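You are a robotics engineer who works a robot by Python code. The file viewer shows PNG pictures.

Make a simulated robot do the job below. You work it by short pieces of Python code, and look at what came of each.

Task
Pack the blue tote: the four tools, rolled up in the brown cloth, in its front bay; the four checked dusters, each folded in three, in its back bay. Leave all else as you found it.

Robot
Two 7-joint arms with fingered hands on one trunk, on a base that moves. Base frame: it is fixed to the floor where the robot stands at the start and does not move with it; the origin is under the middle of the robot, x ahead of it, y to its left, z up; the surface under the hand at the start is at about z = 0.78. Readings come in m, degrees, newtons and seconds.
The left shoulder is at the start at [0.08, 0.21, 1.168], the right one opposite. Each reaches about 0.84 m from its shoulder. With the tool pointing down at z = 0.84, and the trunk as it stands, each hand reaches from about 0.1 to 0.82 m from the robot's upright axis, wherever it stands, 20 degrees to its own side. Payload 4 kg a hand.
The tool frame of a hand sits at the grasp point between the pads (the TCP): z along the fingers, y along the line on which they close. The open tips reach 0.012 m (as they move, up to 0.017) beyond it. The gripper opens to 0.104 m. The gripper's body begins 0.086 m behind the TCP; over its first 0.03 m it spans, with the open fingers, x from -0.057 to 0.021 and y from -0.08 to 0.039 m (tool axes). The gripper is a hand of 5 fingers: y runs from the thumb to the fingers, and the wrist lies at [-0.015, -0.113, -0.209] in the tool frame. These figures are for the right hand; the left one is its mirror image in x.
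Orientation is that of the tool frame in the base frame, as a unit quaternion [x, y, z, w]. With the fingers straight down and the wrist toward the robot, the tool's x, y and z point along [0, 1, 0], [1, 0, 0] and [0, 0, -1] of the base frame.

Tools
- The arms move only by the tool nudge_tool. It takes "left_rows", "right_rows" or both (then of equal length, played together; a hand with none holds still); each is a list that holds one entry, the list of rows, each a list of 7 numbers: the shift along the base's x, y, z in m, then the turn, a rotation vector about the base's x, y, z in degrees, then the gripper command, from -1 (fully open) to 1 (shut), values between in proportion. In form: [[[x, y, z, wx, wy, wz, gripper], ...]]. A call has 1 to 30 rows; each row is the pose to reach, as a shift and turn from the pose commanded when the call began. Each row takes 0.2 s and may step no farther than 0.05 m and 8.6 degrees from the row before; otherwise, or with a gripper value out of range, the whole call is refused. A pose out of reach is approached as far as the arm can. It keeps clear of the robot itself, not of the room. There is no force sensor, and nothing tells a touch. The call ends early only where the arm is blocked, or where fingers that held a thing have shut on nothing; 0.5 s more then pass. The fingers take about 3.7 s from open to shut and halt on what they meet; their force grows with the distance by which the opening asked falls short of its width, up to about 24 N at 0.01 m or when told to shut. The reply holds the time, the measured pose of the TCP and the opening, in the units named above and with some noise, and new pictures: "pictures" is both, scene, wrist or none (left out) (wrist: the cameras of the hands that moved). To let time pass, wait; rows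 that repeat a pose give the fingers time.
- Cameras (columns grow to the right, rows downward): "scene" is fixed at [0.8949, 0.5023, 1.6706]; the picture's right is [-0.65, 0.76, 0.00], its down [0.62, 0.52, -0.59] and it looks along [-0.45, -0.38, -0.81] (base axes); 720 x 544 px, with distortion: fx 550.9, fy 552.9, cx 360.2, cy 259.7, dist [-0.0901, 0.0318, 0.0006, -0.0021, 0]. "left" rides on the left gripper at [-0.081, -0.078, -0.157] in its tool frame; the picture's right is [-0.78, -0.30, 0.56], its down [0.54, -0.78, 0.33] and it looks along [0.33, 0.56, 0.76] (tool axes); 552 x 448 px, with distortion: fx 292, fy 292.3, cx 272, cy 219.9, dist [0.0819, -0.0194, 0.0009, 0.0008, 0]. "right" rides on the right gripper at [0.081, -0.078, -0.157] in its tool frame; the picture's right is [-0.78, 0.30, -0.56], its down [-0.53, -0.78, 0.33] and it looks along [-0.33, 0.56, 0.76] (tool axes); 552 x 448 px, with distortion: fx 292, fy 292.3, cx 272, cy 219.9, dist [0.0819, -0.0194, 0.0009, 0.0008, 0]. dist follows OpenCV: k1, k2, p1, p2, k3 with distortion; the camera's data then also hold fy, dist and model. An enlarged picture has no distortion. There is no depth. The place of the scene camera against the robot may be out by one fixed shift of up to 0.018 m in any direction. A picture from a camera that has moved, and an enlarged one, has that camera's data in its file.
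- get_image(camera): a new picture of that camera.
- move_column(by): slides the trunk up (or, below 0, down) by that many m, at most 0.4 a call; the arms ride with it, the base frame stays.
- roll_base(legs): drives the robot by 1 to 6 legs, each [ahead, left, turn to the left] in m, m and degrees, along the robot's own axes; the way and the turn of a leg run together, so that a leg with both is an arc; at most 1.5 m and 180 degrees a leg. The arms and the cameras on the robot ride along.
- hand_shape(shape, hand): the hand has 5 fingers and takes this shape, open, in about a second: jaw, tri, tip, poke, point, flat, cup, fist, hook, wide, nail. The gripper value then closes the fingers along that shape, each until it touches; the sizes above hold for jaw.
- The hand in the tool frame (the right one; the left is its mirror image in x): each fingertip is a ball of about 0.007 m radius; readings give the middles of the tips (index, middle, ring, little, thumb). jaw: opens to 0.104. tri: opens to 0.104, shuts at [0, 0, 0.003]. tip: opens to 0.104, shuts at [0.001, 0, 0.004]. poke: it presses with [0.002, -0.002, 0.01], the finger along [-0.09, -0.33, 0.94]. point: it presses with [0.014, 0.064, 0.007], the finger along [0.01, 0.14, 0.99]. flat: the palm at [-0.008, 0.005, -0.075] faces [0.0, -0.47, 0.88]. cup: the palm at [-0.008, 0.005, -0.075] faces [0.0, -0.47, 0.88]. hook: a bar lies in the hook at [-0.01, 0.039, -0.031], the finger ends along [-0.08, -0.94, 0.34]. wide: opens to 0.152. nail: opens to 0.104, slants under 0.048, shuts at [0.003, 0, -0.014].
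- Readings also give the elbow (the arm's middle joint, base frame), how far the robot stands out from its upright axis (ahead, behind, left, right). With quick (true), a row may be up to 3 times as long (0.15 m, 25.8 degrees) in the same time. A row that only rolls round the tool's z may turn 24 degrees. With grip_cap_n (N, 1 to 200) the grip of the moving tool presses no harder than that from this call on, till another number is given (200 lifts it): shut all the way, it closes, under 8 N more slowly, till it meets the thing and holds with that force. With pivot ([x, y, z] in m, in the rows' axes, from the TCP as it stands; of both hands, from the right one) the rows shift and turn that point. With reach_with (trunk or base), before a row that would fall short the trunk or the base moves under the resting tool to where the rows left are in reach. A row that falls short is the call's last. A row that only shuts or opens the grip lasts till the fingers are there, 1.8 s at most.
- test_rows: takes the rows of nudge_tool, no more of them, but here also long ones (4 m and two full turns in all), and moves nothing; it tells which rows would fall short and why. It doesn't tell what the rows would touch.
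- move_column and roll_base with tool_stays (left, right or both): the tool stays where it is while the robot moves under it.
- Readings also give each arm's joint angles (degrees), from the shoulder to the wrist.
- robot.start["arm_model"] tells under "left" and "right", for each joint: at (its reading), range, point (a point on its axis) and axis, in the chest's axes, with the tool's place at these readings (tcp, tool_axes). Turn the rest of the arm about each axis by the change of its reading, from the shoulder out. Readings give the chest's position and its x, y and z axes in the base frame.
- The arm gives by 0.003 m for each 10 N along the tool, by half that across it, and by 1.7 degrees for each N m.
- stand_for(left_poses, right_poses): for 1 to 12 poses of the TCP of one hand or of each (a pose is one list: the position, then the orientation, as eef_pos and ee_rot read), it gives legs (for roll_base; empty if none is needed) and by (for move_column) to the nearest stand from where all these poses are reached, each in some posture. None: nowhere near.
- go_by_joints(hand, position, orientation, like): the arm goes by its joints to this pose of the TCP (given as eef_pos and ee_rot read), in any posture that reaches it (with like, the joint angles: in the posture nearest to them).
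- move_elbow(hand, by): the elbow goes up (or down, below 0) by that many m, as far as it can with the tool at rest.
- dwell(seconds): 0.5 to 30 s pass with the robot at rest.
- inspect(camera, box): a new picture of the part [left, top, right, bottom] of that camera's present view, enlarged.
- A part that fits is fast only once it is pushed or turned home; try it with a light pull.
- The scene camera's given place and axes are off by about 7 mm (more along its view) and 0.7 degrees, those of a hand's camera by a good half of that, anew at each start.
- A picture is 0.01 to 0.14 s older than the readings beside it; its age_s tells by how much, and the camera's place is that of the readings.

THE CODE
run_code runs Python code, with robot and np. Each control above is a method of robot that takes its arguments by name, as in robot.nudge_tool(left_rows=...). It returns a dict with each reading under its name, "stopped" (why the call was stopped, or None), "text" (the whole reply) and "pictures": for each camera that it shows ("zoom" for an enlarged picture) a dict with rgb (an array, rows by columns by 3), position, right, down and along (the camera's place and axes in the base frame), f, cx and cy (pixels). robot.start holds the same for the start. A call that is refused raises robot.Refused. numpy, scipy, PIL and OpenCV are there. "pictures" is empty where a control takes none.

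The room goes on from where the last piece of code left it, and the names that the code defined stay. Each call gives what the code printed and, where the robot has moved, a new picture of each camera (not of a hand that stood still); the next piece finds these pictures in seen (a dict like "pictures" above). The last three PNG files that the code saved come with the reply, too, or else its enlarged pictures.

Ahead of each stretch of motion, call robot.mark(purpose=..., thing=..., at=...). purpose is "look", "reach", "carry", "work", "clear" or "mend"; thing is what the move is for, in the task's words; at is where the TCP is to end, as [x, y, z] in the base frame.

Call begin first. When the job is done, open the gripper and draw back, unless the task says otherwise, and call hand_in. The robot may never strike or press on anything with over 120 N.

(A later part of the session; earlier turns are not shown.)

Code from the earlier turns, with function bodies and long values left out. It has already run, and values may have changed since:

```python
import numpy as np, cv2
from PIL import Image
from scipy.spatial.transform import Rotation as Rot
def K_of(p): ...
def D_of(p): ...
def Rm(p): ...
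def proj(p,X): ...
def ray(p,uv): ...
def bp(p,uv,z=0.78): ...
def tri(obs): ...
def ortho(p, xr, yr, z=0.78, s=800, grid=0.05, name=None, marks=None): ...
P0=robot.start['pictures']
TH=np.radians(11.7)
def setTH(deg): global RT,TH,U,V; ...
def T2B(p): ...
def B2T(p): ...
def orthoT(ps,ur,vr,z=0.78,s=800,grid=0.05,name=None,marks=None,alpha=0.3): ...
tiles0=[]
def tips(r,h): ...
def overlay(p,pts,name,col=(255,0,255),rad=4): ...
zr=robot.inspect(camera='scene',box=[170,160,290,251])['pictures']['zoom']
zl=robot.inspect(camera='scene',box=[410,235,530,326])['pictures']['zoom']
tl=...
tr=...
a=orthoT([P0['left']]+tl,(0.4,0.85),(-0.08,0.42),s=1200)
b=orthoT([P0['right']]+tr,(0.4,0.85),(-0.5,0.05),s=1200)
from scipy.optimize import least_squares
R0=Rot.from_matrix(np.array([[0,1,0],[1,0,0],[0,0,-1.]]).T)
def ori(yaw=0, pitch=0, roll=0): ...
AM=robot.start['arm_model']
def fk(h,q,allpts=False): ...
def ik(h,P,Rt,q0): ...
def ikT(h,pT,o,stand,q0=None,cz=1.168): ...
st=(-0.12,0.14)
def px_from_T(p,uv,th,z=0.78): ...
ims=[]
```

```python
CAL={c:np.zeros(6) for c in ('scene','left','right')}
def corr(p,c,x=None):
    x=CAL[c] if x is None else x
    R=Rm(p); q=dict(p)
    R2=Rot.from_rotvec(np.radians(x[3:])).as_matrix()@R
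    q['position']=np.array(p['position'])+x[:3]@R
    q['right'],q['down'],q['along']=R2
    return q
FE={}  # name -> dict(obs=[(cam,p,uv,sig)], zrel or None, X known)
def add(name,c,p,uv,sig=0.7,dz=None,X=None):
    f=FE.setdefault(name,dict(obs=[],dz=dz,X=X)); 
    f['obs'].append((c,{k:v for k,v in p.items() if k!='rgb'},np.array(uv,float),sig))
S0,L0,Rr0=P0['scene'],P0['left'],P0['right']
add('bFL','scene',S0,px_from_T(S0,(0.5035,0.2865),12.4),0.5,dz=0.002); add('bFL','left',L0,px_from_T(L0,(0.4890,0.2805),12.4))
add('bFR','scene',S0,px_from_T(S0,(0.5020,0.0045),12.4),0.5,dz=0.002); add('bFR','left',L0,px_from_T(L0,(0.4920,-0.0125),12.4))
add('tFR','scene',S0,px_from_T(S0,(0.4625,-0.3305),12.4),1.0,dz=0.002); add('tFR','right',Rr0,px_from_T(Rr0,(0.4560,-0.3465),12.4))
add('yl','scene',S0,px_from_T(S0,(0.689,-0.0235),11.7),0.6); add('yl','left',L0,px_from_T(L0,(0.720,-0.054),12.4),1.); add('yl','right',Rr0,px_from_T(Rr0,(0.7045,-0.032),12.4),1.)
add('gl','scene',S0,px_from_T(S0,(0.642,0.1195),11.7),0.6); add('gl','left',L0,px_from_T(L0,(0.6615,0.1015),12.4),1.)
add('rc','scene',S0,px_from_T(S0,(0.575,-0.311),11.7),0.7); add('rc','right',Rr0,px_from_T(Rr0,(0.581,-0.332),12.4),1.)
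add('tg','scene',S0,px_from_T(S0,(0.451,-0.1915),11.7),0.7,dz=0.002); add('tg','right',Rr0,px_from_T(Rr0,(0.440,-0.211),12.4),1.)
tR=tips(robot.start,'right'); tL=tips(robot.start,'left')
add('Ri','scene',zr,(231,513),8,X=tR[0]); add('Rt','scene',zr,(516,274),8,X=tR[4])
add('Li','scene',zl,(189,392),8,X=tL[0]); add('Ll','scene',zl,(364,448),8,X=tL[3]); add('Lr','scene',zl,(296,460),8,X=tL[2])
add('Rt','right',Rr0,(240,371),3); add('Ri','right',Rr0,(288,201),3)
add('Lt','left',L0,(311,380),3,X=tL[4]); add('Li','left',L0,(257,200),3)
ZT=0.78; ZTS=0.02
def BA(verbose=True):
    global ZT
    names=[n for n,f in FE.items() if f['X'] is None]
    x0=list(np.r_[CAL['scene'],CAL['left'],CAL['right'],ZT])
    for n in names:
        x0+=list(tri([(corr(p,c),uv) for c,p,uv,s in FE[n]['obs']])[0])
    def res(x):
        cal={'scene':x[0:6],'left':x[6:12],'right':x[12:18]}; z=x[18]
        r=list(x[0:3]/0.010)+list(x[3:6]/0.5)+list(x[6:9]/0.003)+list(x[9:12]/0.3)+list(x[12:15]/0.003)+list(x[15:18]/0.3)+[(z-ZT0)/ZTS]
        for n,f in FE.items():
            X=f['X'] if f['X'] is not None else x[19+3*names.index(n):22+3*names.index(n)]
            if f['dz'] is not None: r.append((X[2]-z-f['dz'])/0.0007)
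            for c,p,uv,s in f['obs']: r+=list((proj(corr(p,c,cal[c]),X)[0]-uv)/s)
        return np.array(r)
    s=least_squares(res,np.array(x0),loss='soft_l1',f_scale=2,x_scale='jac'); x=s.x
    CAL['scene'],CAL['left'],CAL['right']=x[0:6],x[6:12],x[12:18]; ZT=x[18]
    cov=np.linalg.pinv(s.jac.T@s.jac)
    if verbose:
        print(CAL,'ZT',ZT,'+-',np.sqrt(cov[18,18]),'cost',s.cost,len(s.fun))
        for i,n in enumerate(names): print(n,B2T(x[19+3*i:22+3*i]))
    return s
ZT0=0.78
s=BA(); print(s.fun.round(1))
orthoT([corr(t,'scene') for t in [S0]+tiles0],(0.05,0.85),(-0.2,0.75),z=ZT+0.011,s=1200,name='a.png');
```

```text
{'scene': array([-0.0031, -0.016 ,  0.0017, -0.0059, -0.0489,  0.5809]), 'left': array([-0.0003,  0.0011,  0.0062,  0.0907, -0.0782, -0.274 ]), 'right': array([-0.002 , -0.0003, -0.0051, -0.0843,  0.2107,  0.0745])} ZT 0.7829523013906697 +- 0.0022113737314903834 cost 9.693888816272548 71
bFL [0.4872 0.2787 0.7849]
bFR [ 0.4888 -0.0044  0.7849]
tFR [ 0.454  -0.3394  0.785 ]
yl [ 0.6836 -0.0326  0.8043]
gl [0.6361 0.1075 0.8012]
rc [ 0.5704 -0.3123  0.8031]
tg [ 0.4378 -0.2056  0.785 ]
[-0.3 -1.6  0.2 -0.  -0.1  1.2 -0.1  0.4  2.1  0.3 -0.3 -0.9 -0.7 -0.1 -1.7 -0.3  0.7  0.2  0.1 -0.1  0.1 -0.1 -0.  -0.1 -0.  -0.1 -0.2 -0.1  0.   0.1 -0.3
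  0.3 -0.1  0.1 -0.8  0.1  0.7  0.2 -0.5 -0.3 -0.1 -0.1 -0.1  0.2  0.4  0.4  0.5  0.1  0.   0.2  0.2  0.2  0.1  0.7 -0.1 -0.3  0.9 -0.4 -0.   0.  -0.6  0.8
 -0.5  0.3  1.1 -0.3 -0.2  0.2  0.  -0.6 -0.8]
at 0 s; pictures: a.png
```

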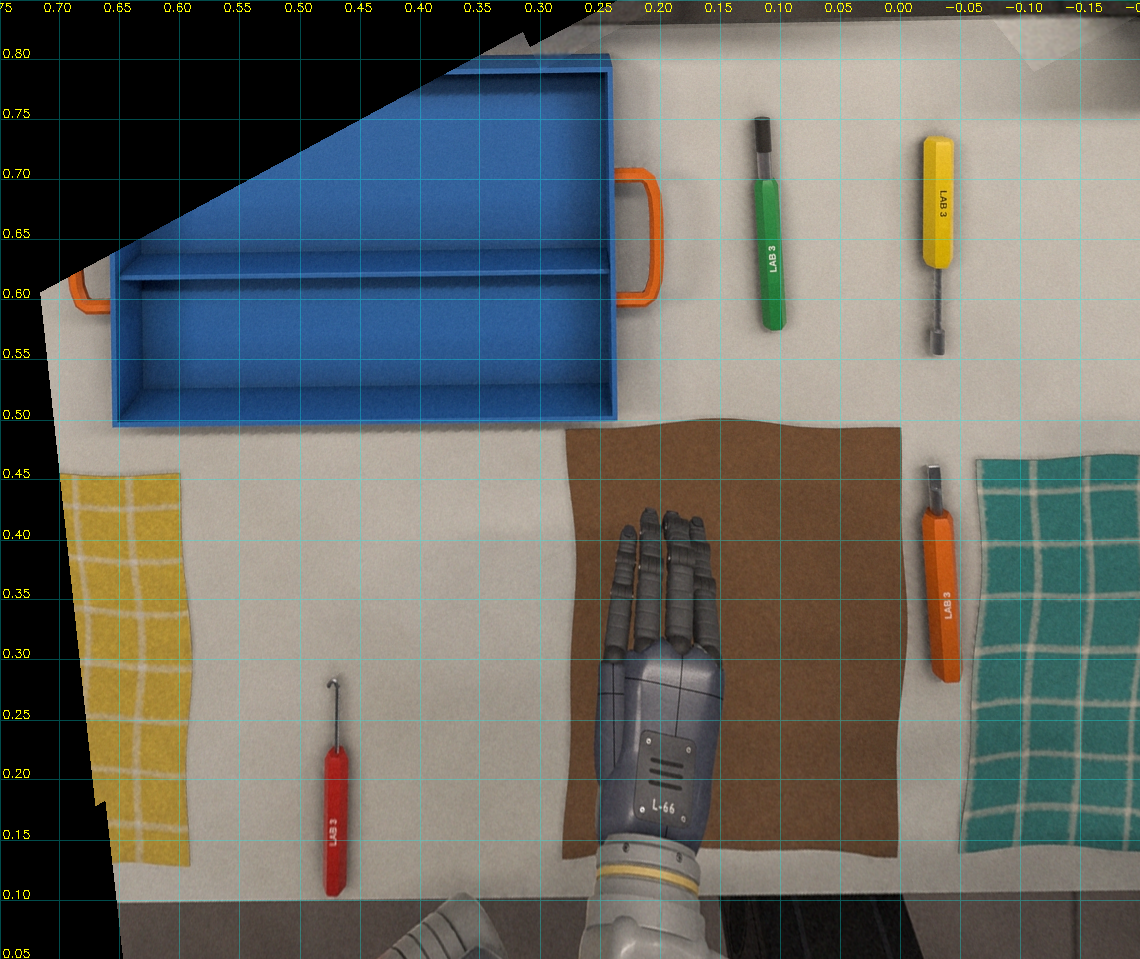

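```python
from scipy.interpolate import PchipInterpolator, CubicHermiteSpline
setTH(13.0)
LAST=robot.start
CMD={h:[np.array(LAST[h+'_eef_pos']),Rot.from_quat(LAST[h+'_ee_rot']),0.104] for h in ('left','right')}
LOG=[]
def resync(r,hs=('left','right')):
    global LAST
    LAST=r
    for h in hs: CMD[h][0]=np.array(r[h+'_eef_pos']); CMD[h][1]=Rot.from_quat(r[h+'_ee_rot'])
def gval(op): return float(np.clip(1-2*op/0.104,-1,1))
def W(p=None,o=None,g=None,n=None): return dict(p=p,o=o,g=g,n=n)
def build(h,wps,vmax=0.04,wmax=7.0,scale=1.0):
    P=[CMD[h][0]]; O=[CMD[h][1]]; G=[CMD[h][2]]; N=[0]
    for w in wps:
        p=P[-1] if w['p'] is None else T2B(w['p']); o=O[-1] if w['o'] is None else w['o']; g=G[-1] if w['g'] is None else w['g']
        n=w['n'] or max(1,int(np.ceil(max(np.linalg.norm(p-P[-1])/vmax,np.degrees((o*O[-1].inv()).magnitude())/wmax)*1.25)))
        P.append(p);O.append(o);G.append(g);N.append(N[-1]+int(np.ceil(n*scale)))
    rv=np.array([(o*O[0].inv()).as_rotvec() for o in O])
    Y=np.c_[B2T(np.array(P)),rv,G]
    d=PchipInterpolator(N,Y).derivative()(N); 
    d[0]=0.5*(Y[1]-Y[0])/(N[1]-N[0]); d[-1]=0.4*(Y[-1]-Y[-2])/(N[-1]-N[-2])
    y=CubicHermiteSpline(N,Y,d)(np.arange(1,N[-1]+1))
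    return [(T2B(a[:3]),Rot.from_rotvec(a[3:6])*O[0],a[6]) for a in y]
def steps_ok(h,seq):
    p,o=CMD[h][0],CMD[h][1]
    for a,b,g in seq:
        if np.linalg.norm(a-p)>0.0495 or np.degrees((b*o.inv()).magnitude())>8.45: return False
        p,o=a,b
    return True
def to_rows(h,seq):
    return [[*map(float,a-CMD[h][0]),*map(float,np.degrees((b*CMD[h][1].inv()).as_rotvec())),gval(g)] for a,b,g in seq]
def plan(left=None,right=None,**k):
    for sc in (1,1.1,1.2,1.35,1.5,1.75,2,2.5,3):
        S={h:build(h,w,scale=sc,**k) for h,w in (('left',left),('right',right)) if w}
        if all(steps_ok(h,s) for h,s in S.items()): break
    n=max(len(s) for s in S.values())
    for h in S: S[h]+= [S[h][-1]]*(n-len(S[h]))
    return S
def status(r=None,hs=('left','right')):
    r=r or LAST
    for h in hs:
        e=B2T(np.array(r[h+'_eef_pos'])-CMD[h][0])*1000; a=np.degrees((Rot.from_quat(r[h+'_ee_rot'])*CMD[h][1].inv()).magnitude())
        print(h,'T',B2T(r[h+'_eef_pos']),'err mm',e.round(1),'deg %.1f'%a,'op',r[h+'_opening'],'q',np.round(r[h+'_joint angles']),'elb',B2T(r[h+'_elbow']).round(2),'tipz',(tips(r,h)[:,2]-ZT).round(4))
def play(S,quiet=False,**kw):
    global LAST
    n=len(next(iter(S.values()))); i=0; pics=kw.pop('pictures',None)
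    while i<n:
        m=n-i if n-i<=30 else min(30,int(np.ceil((n-i)/np.ceil((n-i)/30))))
        a={h+'_rows':[to_rows(h,s[i:i+m])] for h,s in S.items()}
        if pics and i+m>=n: a['pictures']=pics
        r=robot.nudge_tool(**a,**kw); LAST=r; LOG.append({k:v for k,v in r.items() if k!='pictures'})
        for h,s in S.items(): CMD[h]=list(s[i+m-1])
        i+=m
        bad=r['stopped'] or any(np.linalg.norm(np.array(r[h+'_eef_pos'])-CMD[h][0])>0.015 for h in S)
        if bad:
            print('STOP',r['stopped']); print(r['text'][:600]); status(r,S.keys()); resync(r,list(S.keys())); raise RuntimeError('stopped')
    if not quiet: status(r,S.keys())
    return r
def go(left=None,right=None,vmax=0.04,wmax=7.0,**kw): return play(plan(left,right,vmax=vmax,wmax=wmax),**kw)
def test(left=None,right=None):
    a={}
    for h,w in (('left',left),('right',right)):
        if w:
            seq=[];p,o,g=CMD[h]
            for x in w:
                p=p if x['p'] is None else T2B(x['p']); o=o if x['o'] is None else x['o']; g=g if x['g'] is None else x['g']; seq.append((p,o,g))
            a[h+'_rows']=[to_rows(h,seq)]
    if len(a)==2:
        n=max(len(v[0]) for v in a.values())
        for v in a.values(): v[0]+=[v[0][-1]]*(n-len(v[0]))
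    r=robot.test_rows(**a); print(r['text']); return r
def mark(purpose,thing,atT): robot.mark(purpose=purpose,thing=thing,at=[float(x) for x in T2B(atT)])
def SC(box=None):
    p=robot.inspect(camera='scene',box=box)['pictures']['zoom'] if box else robot.get_image(camera='scene')['pictures']['scene']
    return corr(p,'scene')
orthoT([corr(t,'scene') for t in [S0]+tiles0],(0.05,0.85),(-0.2,0.6),z=ZT+0.010,s=1250,name='a.png');
z=0.80
print('green L');test(left=[W((0.645,0.10,0.87),ori(-88)),W((0.645,0.10,z)),W((0.6,0.10,0.87)),W((0.28,0.13,0.86),ori(0)),W((0.28,0.13,z))])
print('yellow L');test(left=[W((0.67,-0.04,0.87),ori(-90)),W((0.67,-0.04,z))])
print('yellow R');test(right=[W((0.67,-0.04,0.87),ori(90)),W((0.67,-0.04,z))])
print('orange R');test(right=[W((0.36,-0.04,0.87),ori(93)),W((0.36,-0.04,z)),W((0.36,-0.04,0.87)),W((0.28,0.13,0.86),ori(0)),W((0.28,0.13,z))])
print('red L');test(left=[W((0.18,0.47,0.87),ori(-90)),W((0.18,0.47,z))])
```

```text
green L
left hand would fall short: row 4, 5 (row 4: the arm would meet the robot's body; short by 0.061 m and 17.0 degrees; another posture of the arm reaches the last pose; with reach_with the robot looks for a place from which the rows are in reach)
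left fingertips at the last pose, as now bent (base frame): [[0.3, 0.196, 0.798], [0.298, 0.213, 0.797], [0.295, 0.23, 0.801], [0.288, 0.244, 0.82], [0.185, 0.176, 0.799]]
yellow L
every row is in reach
left fingertips at the last pose, as now bent (base frame): [[0.668, 0.053, 0.798], [0.685, 0.056, 0.797], [0.702, 0.059, 0.801], [0.715, 0.065, 0.82], [0.647, 0.168, 0.799]]
yellow R
right hand would fall short: row 1, 2 (row 1: joint 4 at its end (1 is at the shoulder); short by 0.041 m and 18.0 degrees; no clear posture reaches the last pose from here; it does with the base 0.2 m ahead and 0.0 to the left; with reach_with the robot looks for a place from which the rows are in reach)
right fingertips at the last pose, as now bent (base frame): [[0.642, 0.166, 0.798], [0.658, 0.171, 0.797], [0.675, 0.175, 0.801], [0.69, 0.176, 0.82], [0.674, 0.053, 0.798]]
orange R
every row is in reach
right fingertips at the last pose, as now bent (base frame): [[0.298, 0.208, 0.798], [0.303, 0.191, 0.797], [0.306, 0.175, 0.801], [0.308, 0.16, 0.82], [0.185, 0.176, 0.798]]
red L
left hand would fall short: row 1, 2 (row 1: joint 1, 6 at its end (1 is at the shoulder); short by 0.254 m and 52.0 degrees; another posture of the arm reaches the last pose; with reach_with the robot looks for a place from which the rows are in reach)
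left fingertips at the last pose, as now bent (base frame): [[0.076, 0.44, 0.798], [0.093, 0.443, 0.797], [0.109, 0.445, 0.801], [0.123, 0.452, 0.82], [0.055, 0.555, 0.799]]
at 0 s; pictures: scene, a.png
```

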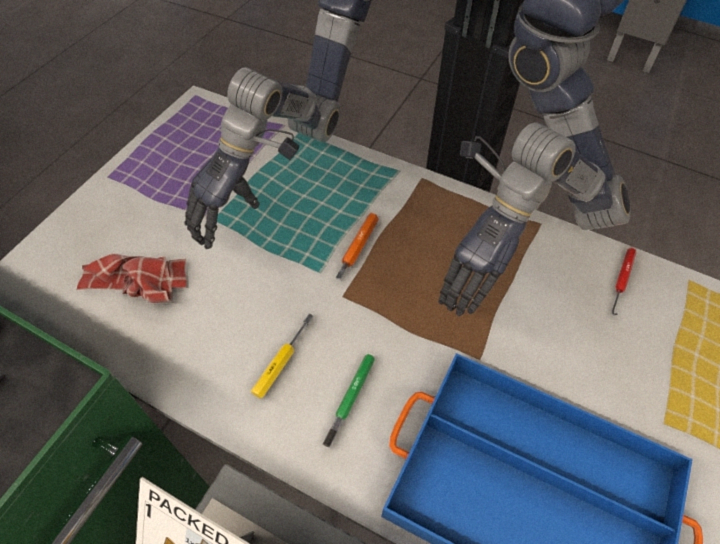

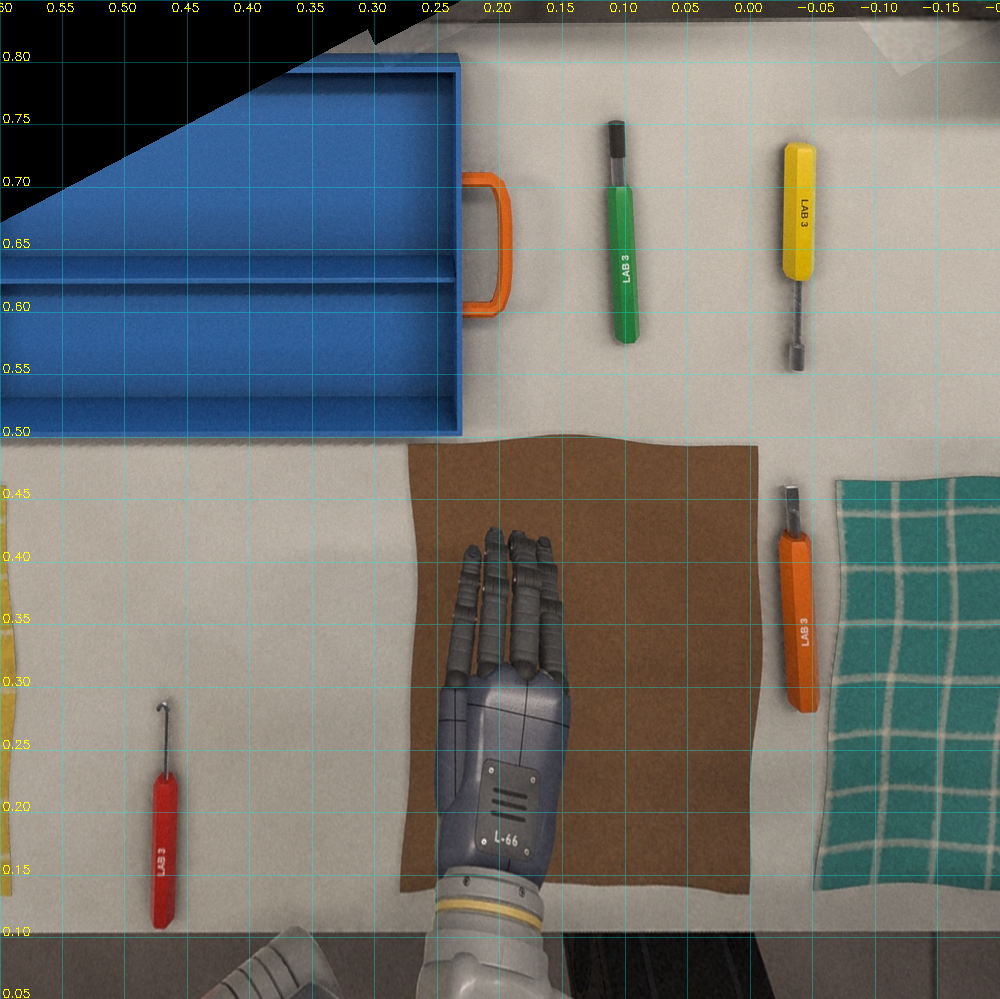

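```python
def oriT(yaw,tilt):  # tilt about v axis: wrist toward the robot
    return Rot.from_rotvec(-V*np.radians(tilt))*ori(yaw)
print(B2T(oriT(90,10).apply([0,0,1])))
for st in [(0,0.05),(0,0.0)]:
  for tilt in (0,8,12,16):
    for h,p,yw in (('right',(0.655,-0.04,0.80),90),('left',(0.635,0.10,0.80),-88),('right',(0.655,-0.04,0.87),90)):
        q,e=ikT(h,p,oriT(yw,tilt),st); print(st,tilt,h,q.round(0),round(e,1))
st=(-0.13,0.14)
for h,p,o in [('right',(0.36,-0.04,0.80),ori(93)),('left',(0.18,0.467,0.80),ori(-90)),('left',(0.18,0.467,0.80),ori(90)),('left',(0.18,0.467,0.80),oriT(-90,-10)),('left',(0.28,0.13,0.80),ori(0)),('left',(0.28,0.13,0.80),ori(0,0,10)),('left',(0.15,0.24,0.80),ori(0))]:
    for cz in (1.168,1.25):
        q,e=ikT(h,p,o,st,cz=cz); print(h,p,cz,q.round(0),round(e,1),fk(h,q,True)[2][3]+[0,0,cz])
```

```text
[ 0.1736 -0.     -0.9848]
(0, 0.05) 0 right [ -1.  73.  15.   4.  23. -77. -98.] 9.0
(0, 0.05) 0 left [ -6.  68.  16.  13.  23. -80. -92.] 0.0
(0, 0.05) 0 right [ -1.  79.  15.   4.  22. -84. -94.] 0.5
(0, 0.05) 8 right [ -2.  65.   9.  19.  30. -79. -99.] 0.0
(0, 0.05) 8 left [ -7.  57.   9.  33.  30. -81. -91.] 0.0
(0, 0.05) 8 right [ -2.  66.   5.  29.  32. -88. -92.] 0.0
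(0, 0.05) 12 right [ -2.  59.   5.  29.  33. -79. -99.] 0.0
(0, 0.05) 12 left [ -7.  53.   6.  40.  32. -79. -91.] 0.0
(0, 0.05) 12 right [ -2.  62.   3.  37.  35. -88. -92.] 0.0
(0, 0.05) 16 right [ -2.  55.   2.  36.  36. -78. -99.] 0.0
(0, 0.05) 16 left [ -7.  49.   4.  45.  34. -78. -92.] 0.0
(0, 0.05) 16 right [ -1.  58.   1.  44.  36. -86. -92.] 0.0
(0, 0.0) 0 right [ -6.  73.  15.   4.  23. -74. -94.] 10.6
(0, 0.0) 0 left [ -1.  67.  15.  14.  23. -83. -95.] 0.0
(0, 0.0) 0 right [ -6.  79.  15.   4.  22. -81. -90.] 2.1
(0, 0.0) 8 right [ -7.  66.   9.  17.  29. -75. -96.] 0.0
(0, 0.0) 8 left [ -2.  57.   9.  34.  30. -84. -95.] 0.0
(0, 0.0) 8 right [ -7.  67.   5.  28.  32. -85. -88.] 0.0
(0, 0.0) 12 right [ -7.  60.   5.  27.  33. -75. -95.] 0.0
(0, 0.0) 12 left [ -2.  53.   7.  41.  32. -83. -96.] 0.0
(0, 0.0) 12 right [ -7.  63.   2.  36.  34. -84. -88.] 0.0
(0, 0.0) 16 right [ -7.  56.   2.  34.  35. -74. -95.] 0.0
(0, 0.0) 16 left [ -2.  49.   5.  46.  34. -82. -97.] 0.0
(0, 0.0) 16 right [ -6.  59.  -0.  42.  36. -83. -88.] 0.0
right (0.36, -0.04, 0.8) 1.168 [  12.   35.   -3.   70.   40. -110.  -91.] 0.0 [ 0.2307 -0.2448  0.9115]
right (0.36, -0.04, 0.8) 1.25 [  12.   32.   -2.   59.   37.  -99. -100.] 0.0 [ 0.216  -0.24    0.9847]
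left (0.18, 0.467, 0.8) 1.168 [  93.   33.  -70.   95.   70. -113.  -94.] 0.0 [0.0508 0.3641 0.9122]
left (0.18, 0.467, 0.8) 1.25 [  85.   18.  -53.   85.   48. -113. -113.] 0.0 [0.0695 0.2895 0.9608]
left (0.18, 0.467, 0.8) 1.168 [   3.   -6.   -2.  119.  -39. -108.   74.] 0.0 [0.0276 0.2072 0.8719]
left (0.18, 0.467, 0.8) 1.25 [  6. -12.  -4. 107. -38. -93.  85.] 0.0 [-0.0015  0.2022  0.9603]
left (0.18, 0.467, 0.8) 1.168 [  86.   40.  -72.   89.   76. -113.  -86.] 0.0 [0.072  0.3964 0.9333]
left (0.18, 0.467, 0.8) 1.25 [  79.   25.  -58.   78.   54. -113. -102.] 0.0 [0.0832 0.3292 0.9748]
left (0.28, 0.13, 0.8) 1.168 [-27.  11. -19. 104. -22. -87.  42.] 0.0 [0.1135 0.1988 0.87  ]
left (0.28, 0.13, 0.8) 1.25 [-24.   5. -20.  93. -25. -71.  47.] 0.0 [0.0873 0.2127 0.9499]
left (0.28, 0.13, 0.8) 1.168 [-30.  16. -21.  98. -28. -94.  41.] 0.0 [0.1354 0.184  0.8744]
left (0.28, 0.13, 0.8) 1.25 [-29.  10. -22.  88. -30. -80.  49.] 0.0 [0.1121 0.1991 0.9519]
left (0.15, 0.24, 0.8) 1.168 [-12. -31. -23. 132. -30. -71.  30.] 0.0 [-0.0859  0.2518  0.9196]
left (0.15, 0.24, 0.8) 1.25 [ -3. -36. -23. 118. -30. -51.  29.] 0.0 [-0.113   0.2256  1.0183]
at 0 s; pictures: none, as the robot has not moved
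```

```python
mark('reach','the yellow and green tools',(0.655,-0.04,0.80))
r=robot.roll_base(legs=[[0,0,13.1]]); resync(r); print(r['text'][:900]); status()
test(left=[W((0.60,0.14,0.90),ori(-60),0.06),W((0.635,0.10,0.85),oriT(-87,3),0.045),W((0.635,0.10,0.80))],
     right=[W((0.62,-0.04,0.89),oriT(60,8),0.06),W((0.655,-0.04,0.85),oriT(90,10),0.05),W((0.655,-0.04,0.80))])
```

```text
time_s: 1.4
left_eef_pos: [0.3091, 0.3762, 0.933]
left_ee_rot: [0.623, 0.783, -0.002, 0.0]
left_opening: 0.1036
left_shape: jaw
left_fingertips: [[-0.0058, 0.0576, 0.0027], [0.0111, 0.059, 0.0039], [0.0286, 0.0596, 0.0003], [0.043, 0.0566, -0.0191], [0.0006, -0.0593, 0.0015]]
left_joint angles: [85.7, 39.0, -67.9, 130.0, 41.7, -97.2, 13.6]
left_elbow: [-0.016, 0.401, 0.93]
right_eef_pos: [0.561, 0.0286, 0.9132]
right_ee_rot: [0.622, 0.783, -0.001, 0.0]
right_opening: 0.1036
right_shape: jaw
right_fingertips: [[0.0067, 0.0578, 0.0031], [-0.0112, 0.0592, 0.0038], [-0.0278, 0.0585, 0.0001], [-0.043, 0.0562, -0.0193], [0.0003, -0.0598, 0.0014]]
right_joint angles: [-8.5, 35.5, -8.7, 95.8, -5.3, -95.4, 15.0]
right_elbow: [0.274, -0.131, 0.912]
trunk travel left (down, up): [-0.543, 0.297]
robot x, y, heading: [0.002, -0.0023, 13.0]
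stands out: [0.63, 0.27, 0.46, 0.28]
chest position: [0.0025,
left T [0.3858 0.297  0.933 ] err mm [0. 0. 0.] deg 0.0 op 0.1036 q [ 86.  39. -68. 130.  42. -97.  14.] elb [0.07 0.39 0.93] tipz [0.1472 0.1459 0.1495 0.1689 0.1487]
right T [ 0.5531 -0.0983  0.9132] err mm [0. 0. 0.] deg 0.0 op 0.1036 q [ -8.  36.  -9.  96.  -5. -95.  15.] elb [ 0.24 -0.19  0.91] tipz [0.127  0.1264 0.1301 0.1495 0.1289]
every row is in reach
left fingertips at the last pose, as now bent (base frame): [[0.606, 0.182, 0.798], [0.622, 0.186, 0.797], [0.639, 0.19, 0.802], [0.651, 0.197, 0.822], [0.579, 0.296, 0.798]]
right fingertips at the last pose, as now bent (base frame): [[0.628, 0.163, 0.797], [0.644, 0.168, 0.799], [0.66, 0.171, 0.806], [0.671, 0.172, 0.827], [0.66, 0.05, 0.799]]
at 1 s; pictures: scene, right, left
```

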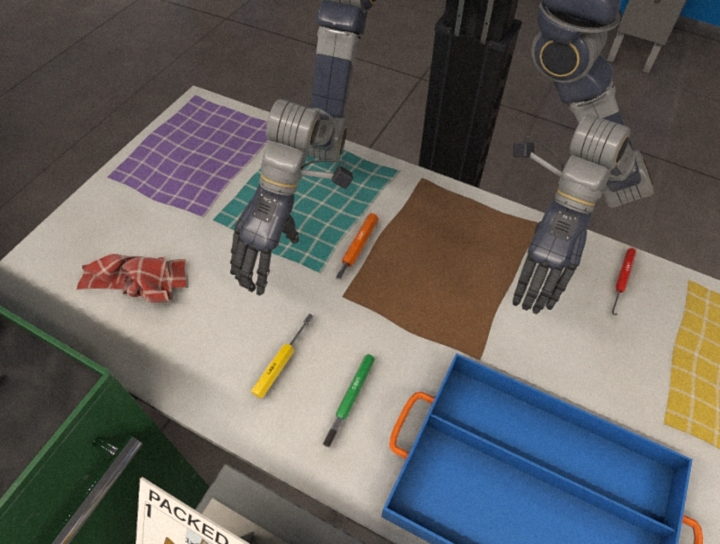

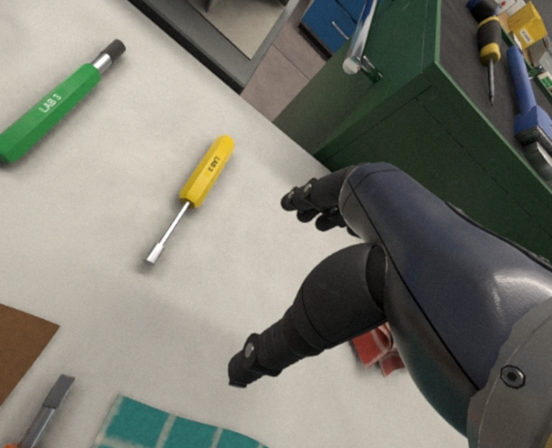

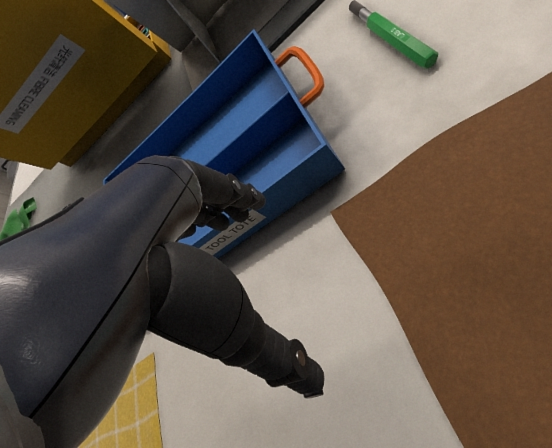

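```python
P1={c:seen[c] for c in seen}
tl1=[robot.inspect(camera='left',box=b)['pictures']['zoom'] for b in ([220,10,400,156],[240,120,420,266],[80,130,260,276],[80,310,250,448])]
tr1=[robot.inspect(camera='right',box=b)['pictures']['zoom'] for b in ([0,280,207,448],[0,20,276,244])]
tiles1=[robot.inspect(camera='scene',box=bx)['pictures']['zoom'] for bx in ([90,70,290,221],[200,120,420,286],[330,170,560,344],[370,330,550,466],[370,410,547,544],[560,410,720,531])]
S1=corr(P1['scene'],'scene'); L1=corr(P1['left'],'left')
for nm,a,b in (('NR top',(457,353),(325,143)),('FR top',(383,513),(254,30.5)),('div R',(431,413),(296,97))):
    X,res=tri([(S1,a),(L1,b)]); print(nm,B2T(X),res)
print(B2T(bp(L1,[(345,169)],ZT)))
r=go(left=[W((0.55,0.17,0.915),ori(-45),0.07,8),W((0.635,0.102,0.85),oriT(-87,3),0.042,8)],
     right=[W((0.62,-0.06,0.90),oriT(48,5),0.07,8),W((0.655,-0.04,0.85),oriT(90,10),0.046,8)],pictures='both')
print(r['left_fingertips'],r['right_fingertips'])
P2=r['pictures']
a=orthoT([corr(P2['left'],'left')],(0.52,0.78),(0.0,0.2),z=ZT+0.009,s=2500,grid=0.02)
b=orthoT([corr(P2['right'],'right')],(0.52,0.78),(-0.14,0.06),z=ZT+0.011,s=2500,grid=0.02)
Image.fromarray(np.hstack([a,b])).save('a.png')
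```

```text
NR top [0.528  0.2344 0.8439] [np.float64(0.00037277082167313597), np.float64(0.0003727708216730017)]
FR top [0.8106 0.2367 0.8384] [np.float64(0.00011727161874819428), np.float64(0.00011727161874813435)]
div R [0.6373 0.2363 0.8269] [np.float64(0.0006837470275351807), np.float64(0.0006837470275351925)]
[[0.5293 0.2347 0.783 ]]
left T [0.6335 0.1014 0.8502] err mm [-1.5 -0.6  0.2] deg 0.3 op 0.0422 q [ 16.  68. -56.  36.  86. -78. -78.] elb [0.34 0.3  1.05] tipz [0.0626 0.0639 0.0686 0.0821 0.0647]
right T [ 0.6545 -0.0405  0.8503] err mm [-0.5 -0.5  0.3] deg 0.2 op 0.0459 q [ -2.  62. -11.  34.  45. -81. -86.] elb [ 0.34 -0.2   1.01] tipz [0.0633 0.0653 0.0711 0.0869 0.0638]
[[-0.0061, 0.0278, 0.0045], [0.011, 0.0278, 0.0041], [0.0274, 0.0295, 0.0003], [0.0422, 0.031, -0.0125], [0.0005, -0.0287, 0.0024]] [[0.0059, 0.0308, 0.0032], [-0.0104, 0.0299, 0.004], [-0.0264, 0.0314, 0.0009], [-0.044, 0.0332, -0.0121], [0.0009, -0.0309, 0.0034]]
at 6 s; pictures: scene, right, left, a.png
```

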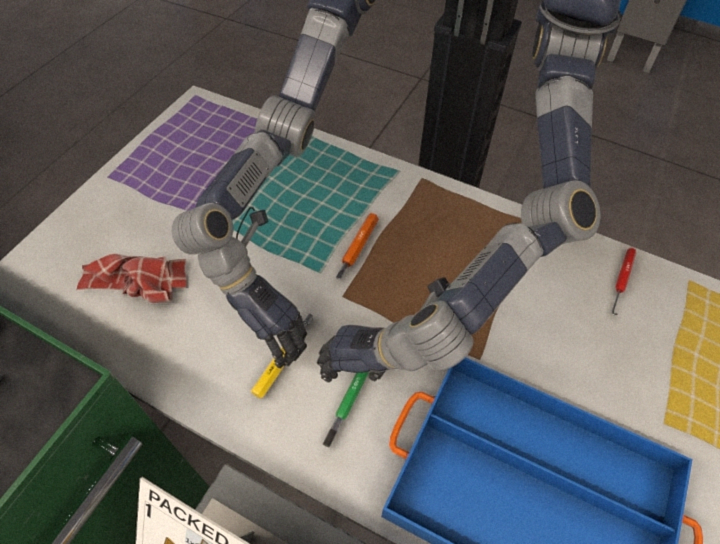

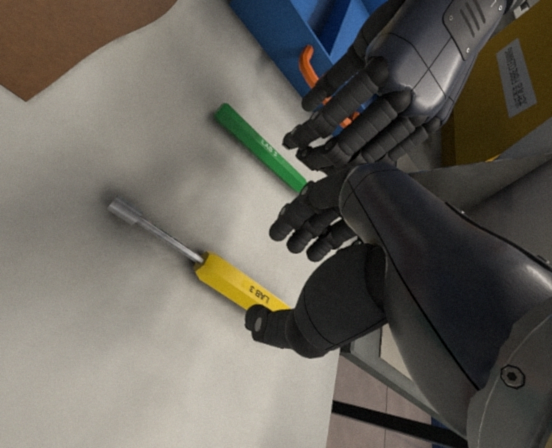

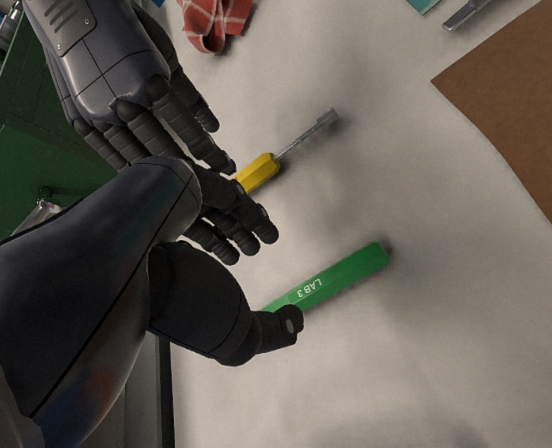

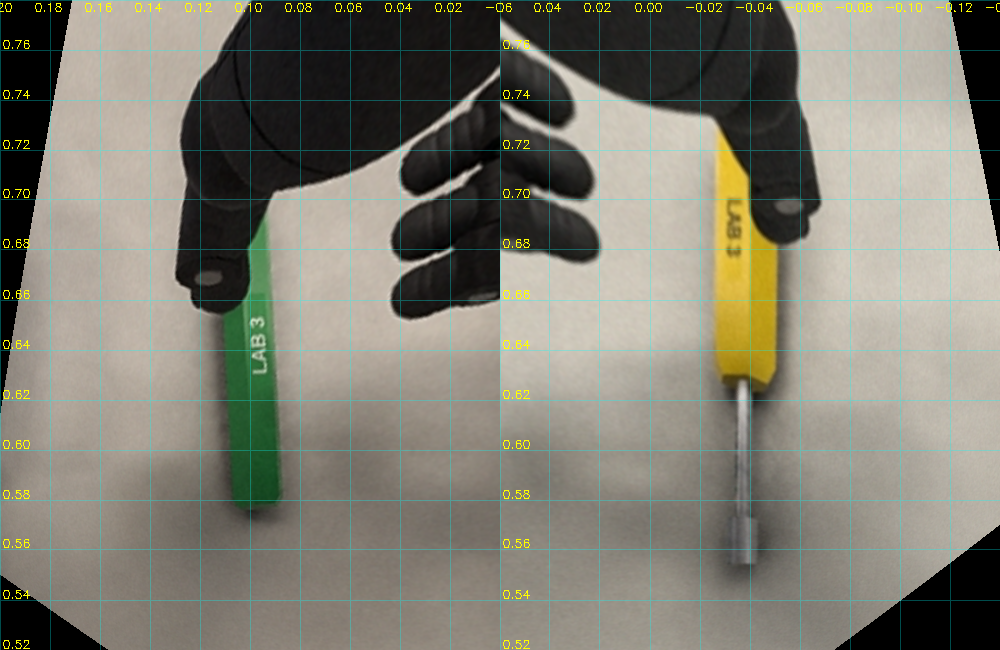

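```python
def crops(items,name,sz=24,zoom=8):
    out=[]
    for p,uv in items:
        im=np.ascontiguousarray(p['rgb']); M=np.array([[zoom,0,-(uv[0]-sz/2)*zoom],[0,zoom,-(uv[1]-sz/2)*zoom]],float)
        t=cv2.warpAffine(im,M,(sz*zoom,sz*zoom),flags=cv2.INTER_CUBIC); c=sz*zoom//2
        cv2.drawMarker(t,(c,c),(255,0,255),cv2.MARKER_CROSS,10,1); out.append(t)
    while len(out)%5: out.append(np.zeros_like(out[0]))
    Image.fromarray(np.vstack([np.hstack(out[i:i+5]) for i in range(0,len(out),5)])).save(name)
Xb=T2B([0.4888,-0.0095,0.785])
it=[(P2['right'],(25,101.5)),(P1['right'],(60,325)),(P2['left'],(430,80.5)),(P1['left'],(331,212)),(P1['right'],(120,395)),(P2['left'],(422,15)),(P1['scene'],(321,272)),(P1['scene'],(343,295)),(P1['scene'],(480,358)),(P1['left'],(154,352))]
crops(it,'a.png')
```

```text
at 6 s; pictures: a.png
```

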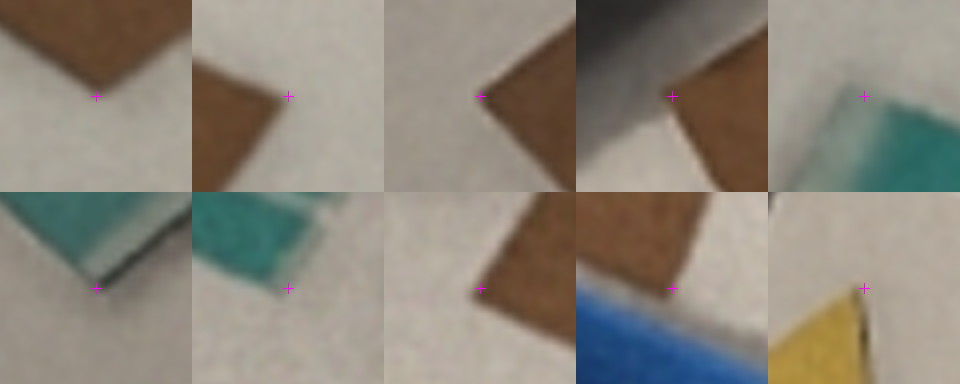

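```python
add('bFR','right',P2['right'],(25.4,101.4)); add('bFR','right',P1['right'],(59.8,325.1)); add('bFR','left',P2['left'],(429.8,80.6)); add('bFL','left',P1['left'],(330.0,211.6))
add('tFL','right',P1['right'],(118.3,393.7),1.0,dz=0.002); add('tFL','left',P2['left'],(421.9,15.1)); add('tFL','scene',P1['scene'],(320.6,272.3),0.7)
add('yFR','left',P1['left'],(153.3,352),1.0,dz=0.002); add('yFR','scene',S0,(664.0,424.5),1.0)
add('yl','right',P2['right'],(259,296),1.5); add('gl','right',P2['right'],(269,148),1.5); add('gl','left',P2['left'],(309,287),1.5); add('gl','right',P1['right'],(50,103),1.5); add('yl','right',P1['right'],(212,166),1.5); add('gl','left',P1['left'],(398,33),1.5)
s=BA()
```

```text
{'scene': array([-0.0033, -0.0171, -0.0005,  0.0581, -0.0564,  0.65  ]), 'left': array([ 0.0002,  0.0019,  0.0063,  0.0589, -0.1037, -0.3444]), 'right': array([-0.0012,  0.0008, -0.0049, -0.0867,  0.2513,  0.1392])} ZT 0.781660124637253 +- 0.0014517068714816207 cost 15.129379911285048 103
bFL [0.4894 0.2744 0.7836]
bFR [ 0.4881 -0.0097  0.7836]
tFR [ 0.4498 -0.3462  0.7837]
yl [ 0.6832 -0.0401  0.8028]
gl [0.637  0.1007 0.7995]
rc [ 0.567  -0.3201  0.8013]
tg [ 0.4348 -0.2116  0.7836]
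tFL [ 0.4611 -0.0728  0.7839]
yFR [0.4553 0.6026 0.7835]
at 6 s; pictures: none, as the robot has not moved
```

```python
r=go(left=[W((0.636,0.101,0.7955),None,0.036,5)],right=[W((0.655,-0.0385,0.7955),None,0.040,5)])
r=go(left=[W(g=0.0,n=1)],right=[W(g=0.0,n=1)],grip_cap_n=14,pictures='wrist')
print(r['left_fingertips'],r['right_fingertips'])
```

```text
left T [0.6347 0.1005 0.7955] err mm [-1.3 -0.5  0. ] deg 0.3 op 0.0363 q [ 12.  65. -54.  28.  85. -74. -86.] elb [0.34 0.28 1.03] tipz [0.0098 0.0105 0.0147 0.0287 0.0109]
right T [ 0.6543 -0.0396  0.7958] err mm [-0.7 -1.1  0.3] deg 0.2 op 0.04 q [ -3.  61. -10.  27.  46. -74. -92.] elb [ 0.33 -0.2   1.  ] tipz [0.0091 0.0124 0.0185 0.0336 0.0107]
left T [0.6347 0.1006 0.7955] err mm [-1.3 -0.4  0. ] deg 0.3 op 0.0 q [ 12.  65. -54.  28.  85. -74. -86.] elb [0.34 0.28 1.03] tipz [0.0094 0.0118 0.0148 0.0283 0.0123]
right T [ 0.6546 -0.0389  0.7964] err mm [-0.4 -0.4  0.9] deg 0.3 op 0.0174 q [ -3.  61. -10.  26.  46. -74. -92.] elb [ 0.33 -0.2   1.  ] tipz [0.0111 0.0116 0.02   0.0342 0.0115]
[[-0.0062, 0.0043, 0.0042], [0.0111, 0.0017, 0.0026], [0.0263, 0.0043, 0.0004], [0.0429, 0.006, -0.0122], [0.0019, -0.0047, 0.0016]] [[0.0057, 0.0155, 0.0028], [-0.0107, 0.015, 0.0051], [-0.0282, 0.0113, -0.0003], [-0.0436, 0.0103, -0.0121], [0.0012, -0.0184, 0.003]]
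at 9 s; pictures: scene, right, left
```

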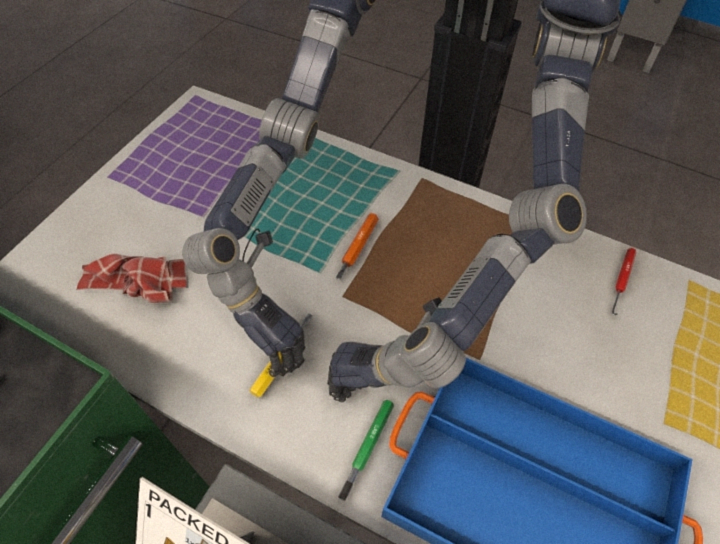

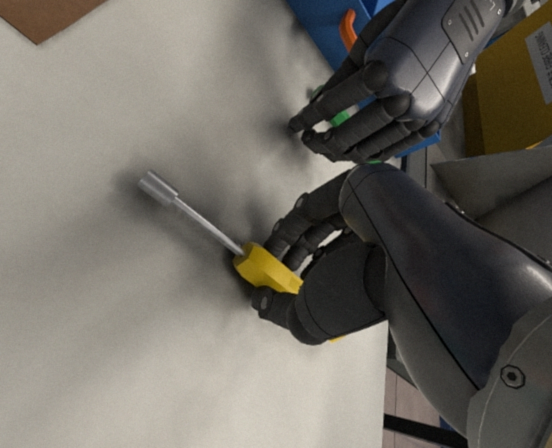

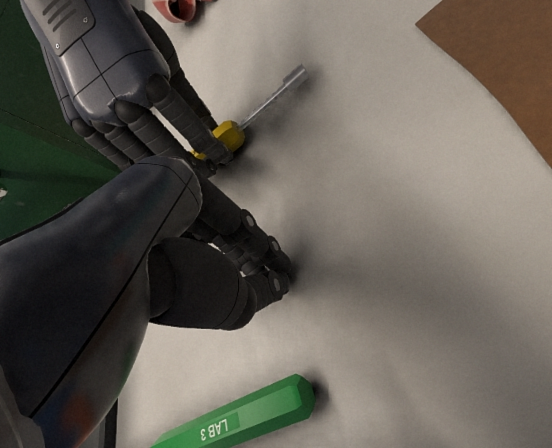

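```python
P3=dict(seen)
z1=SC([220,330,460,512]); 
a=orthoT([z1],(0.55,0.85),(-0.1,0.28),z=ZT+0.009,s=2000,grid=0.02)
b=orthoT([corr(P3['left'],'left')],(0.55,0.85),(0.04,0.28),z=ZT+0.009,s=2000,grid=0.02)
Image.fromarray(np.hstack([a,b[:a.shape[0]]])).save('a.png')
zz=robot.inspect(camera='right',box=[190,190,350,320])['pictures']['zoom']; overlay(corr(zz,'right'),tips(LAST,'right'),'b.png')
zz=robot.inspect(camera='left',box=[150,80,300,202])['pictures']['zoom']; overlay(corr(zz,'left'),tips(LAST,'right'),'c.png')
```

```text
at 9 s; pictures: a.png, b.png, c.png
```

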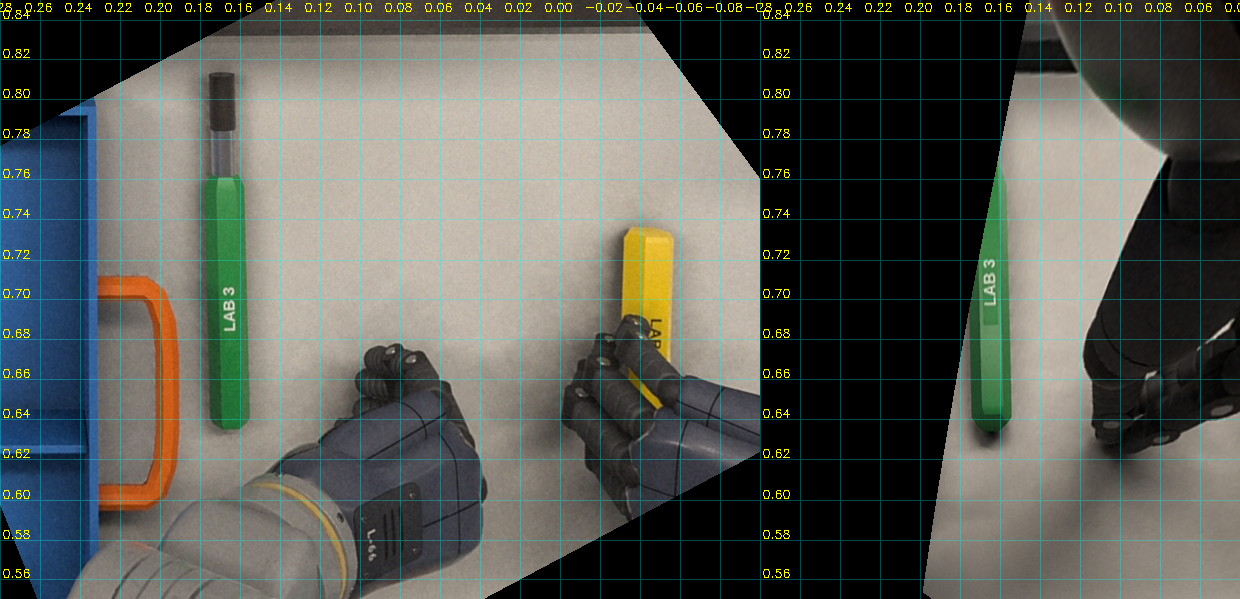

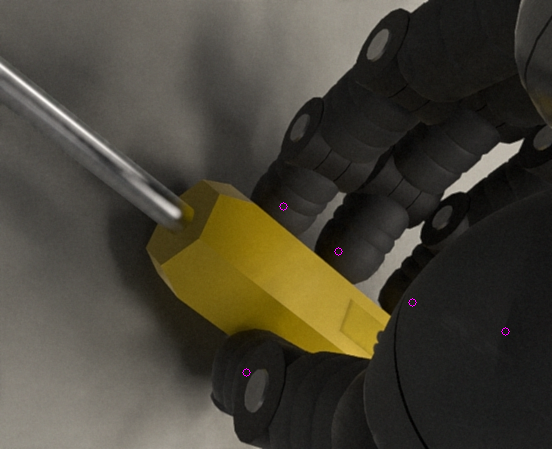

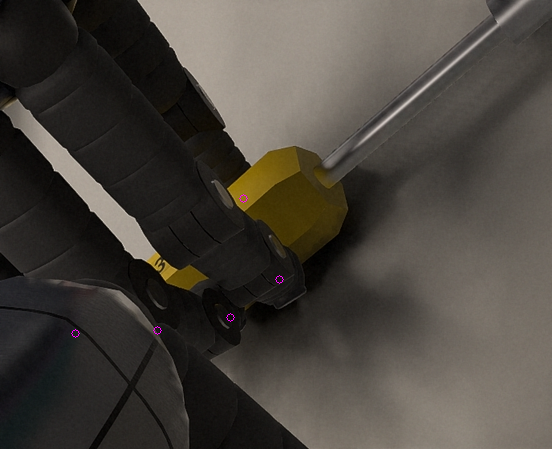

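```python
zs=SC([380,375,460,470]); 
Image.fromarray(zs['rgb']).save('a.png')
zl=corr(tl1[0],'left'); Image.fromarray(zl['rgb']).save('b.png')
zr3=corr(robot.inspect(camera='right',box=[280,0,460,146])['pictures']['zoom'],'right')
def toolplane(p,r,h,x=0,s=4000):
    R=Rot.from_quat(r[h+'_ee_rot']); t=np.array(r[h+'_eef_pos'])
    ys=np.arange(-0.09,0.08,1/s); zs_=np.arange(-0.11,0.02,1/s); Y,Z=np.meshgrid(ys,zs_)
    X=t+R.apply(np.c_[np.full(Y.size,x),Y.ravel(),Z.ravel()]); uv=proj(p,X).astype(np.float32)
    im=cv2.remap(np.ascontiguousarray(p['rgb']),uv[:,0].reshape(Y.shape),uv[:,1].reshape(Y.shape),cv2.INTER_CUBIC)
    im=(255*(im/255.)**0.55).astype(np.uint8)
    for g in np.arange(-0.08,0.08,0.02): c=int((g+0.09)*s); cv2.line(im,(c,0),(c,9999),(0,255,255),1); cv2.putText(im,'%.2f'%g,(c,12),0,0.4,(255,255,0))
    for g in np.arange(-0.1,0.02,0.02): c=int((g+0.11)*s); cv2.line(im,(0,c),(9999,c),(0,255,255),1); cv2.putText(im,'%.2f'%g,(0,c),0,0.4,(255,255,0))
    return im
Image.fromarray(np.hstack([toolplane(corr(P2['left'],'left'),LOG[0],'left'),toolplane(corr(P3['right'],'right'),LAST,'right')])).save('c.png')
```

```text
at 9 s; pictures: a.png, b.png, c.png
```

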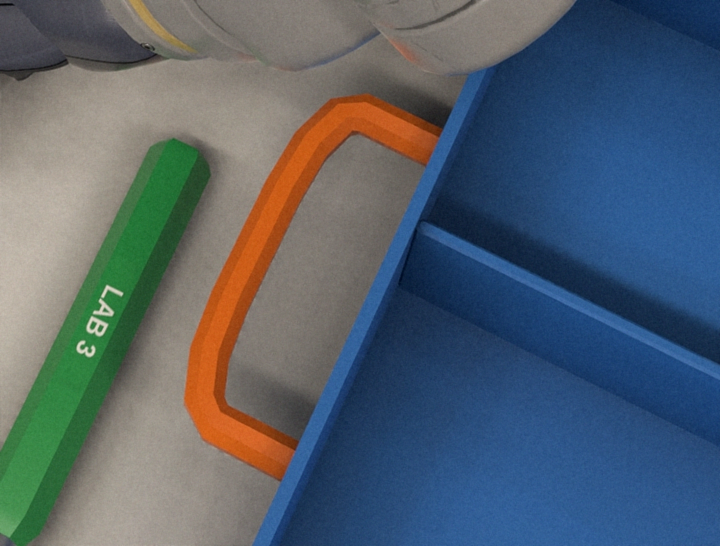

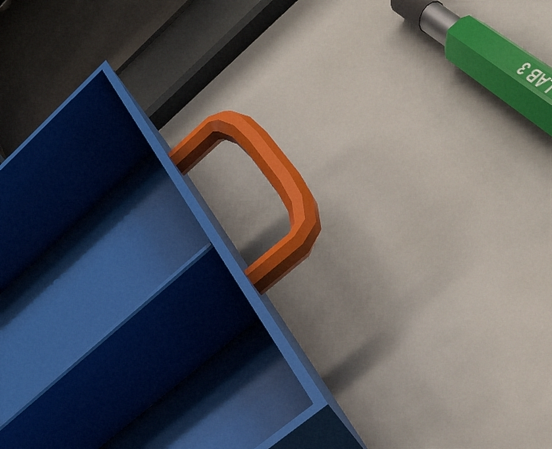

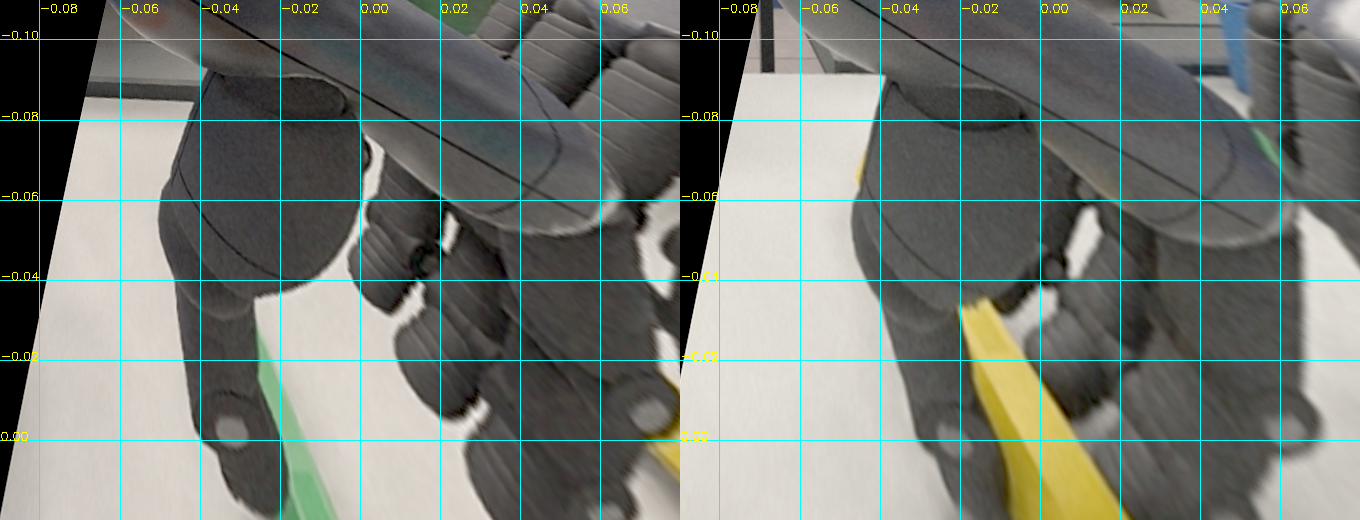

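```python
for a,b in (((208,418),(226,124)),((347,113),(303,232)),((436,150),(255,282)),((289,460),(177,160))):
    X,res=tri([(zs,a),(zl,b)]); print(B2T(X),np.round(res,4))
print(B2T(bp(zs,[(178,152),(12,528),(100,320)],ZT+0.009)))
for u in (0.70,0.72,0.74):
  for tilt in (0,10,15,20):
    q,e=ikT('left',(u,0.166,0.793),oriT(-90,tilt),(0,0),q0=LAST['left_joint angles']); print(u,tilt,q.round(0),round(e,1))
```

```text
[0.7163 0.2073 0.8255] [0.0014 0.0014]
[0.6196 0.2068 0.8287] [0.0001 0.0001]
[0.617  0.2334 0.8268] [0.0004 0.0004]
[0.7171 0.2329 0.8284] [0.0003 0.0003]
[[0.6388 0.1636 0.7907]
 [0.7588 0.1706 0.7907]
 [0.6951 0.1659 0.7907]]
0.7 0 [   8.   73.  -53.    4.   90.  -71. -103.] 38.1
0.7 10 [   8.   73.  -51.    4.   90.  -69. -110.] 17.7
0.7 15 [   8.   72.  -50.    4.   90.  -68. -114.] 7.7
0.7 20 [  11.   70.  -49.    9.   90.  -66. -115.] 0.0
0.72 0 [   7.   74.  -53.    4.   90.  -68. -104.] 49.7
0.72 10 [   8.   73.  -51.    4.   90.  -66. -110.] 29.4
0.72 15 [   8.   72.  -50.    4.   91.  -64. -114.] 19.6
0.72 20 [   8.   72.  -49.    4.   91.  -63. -118.] 10.0
0.74 0 [   7.   74.  -54.    4.   91.  -65. -104.] 61.5
0.74 10 [   7.   73.  -52.    4.   91.  -63. -110.] 41.4
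0.74 15 [   7.   72.  -51.    4.   91.  -61. -114.] 31.6
0.74 20 [   8.   72.  -49.    4.   92.  -60. -118.] 22.1
at 9 s; pictures: none, as the robot has not moved
```

```python
def oriT(yaw,tilt,pitch=0): return Rot.from_rotvec(-V*np.radians(tilt))*ori(yaw,pitch)
Lw=[W((0.645,0.105,0.818),oriT(-85,3,1),0.04,7),W((0.668,0.122,0.822),oriT(-81,3,1),0.075,6),W((0.684,0.136,0.818),oriT(-78,3,1),0.088,4)]
Rw=[W((0.652,-0.04,0.825),None,0,4),W((0.60,-0.07,0.87),oriT(65,7),0,6),W((0.53,-0.09,0.88),oriT(35,4),0,7)]
test(left=Lw+[W((0.684,0.136,0.791))],right=Rw)
```

```text
left hand would fall short: row 4 (row 4: joint 4 at its end (1 is at the shoulder); short by 0.018 m and 0.0 degrees; the last pose is in reach with the trunk moved by -0.05 m; with reach_with the robot looks for a place from which the rows are in reach)
left fingertips at the last pose, as now bent (base frame): [[0.631, 0.28, 0.787], [0.646, 0.289, 0.789], [0.661, 0.294, 0.793], [0.676, 0.299, 0.806], [0.634, 0.291, 0.79]]
right fingertips at the last pose, as now bent (base frame): [[0.542, 0.047, 0.877], [0.554, 0.035, 0.878], [0.564, 0.02, 0.882], [0.574, 0.01, 0.895], [0.523, 0.018, 0.877]]
at 9 s; pictures: scene
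```

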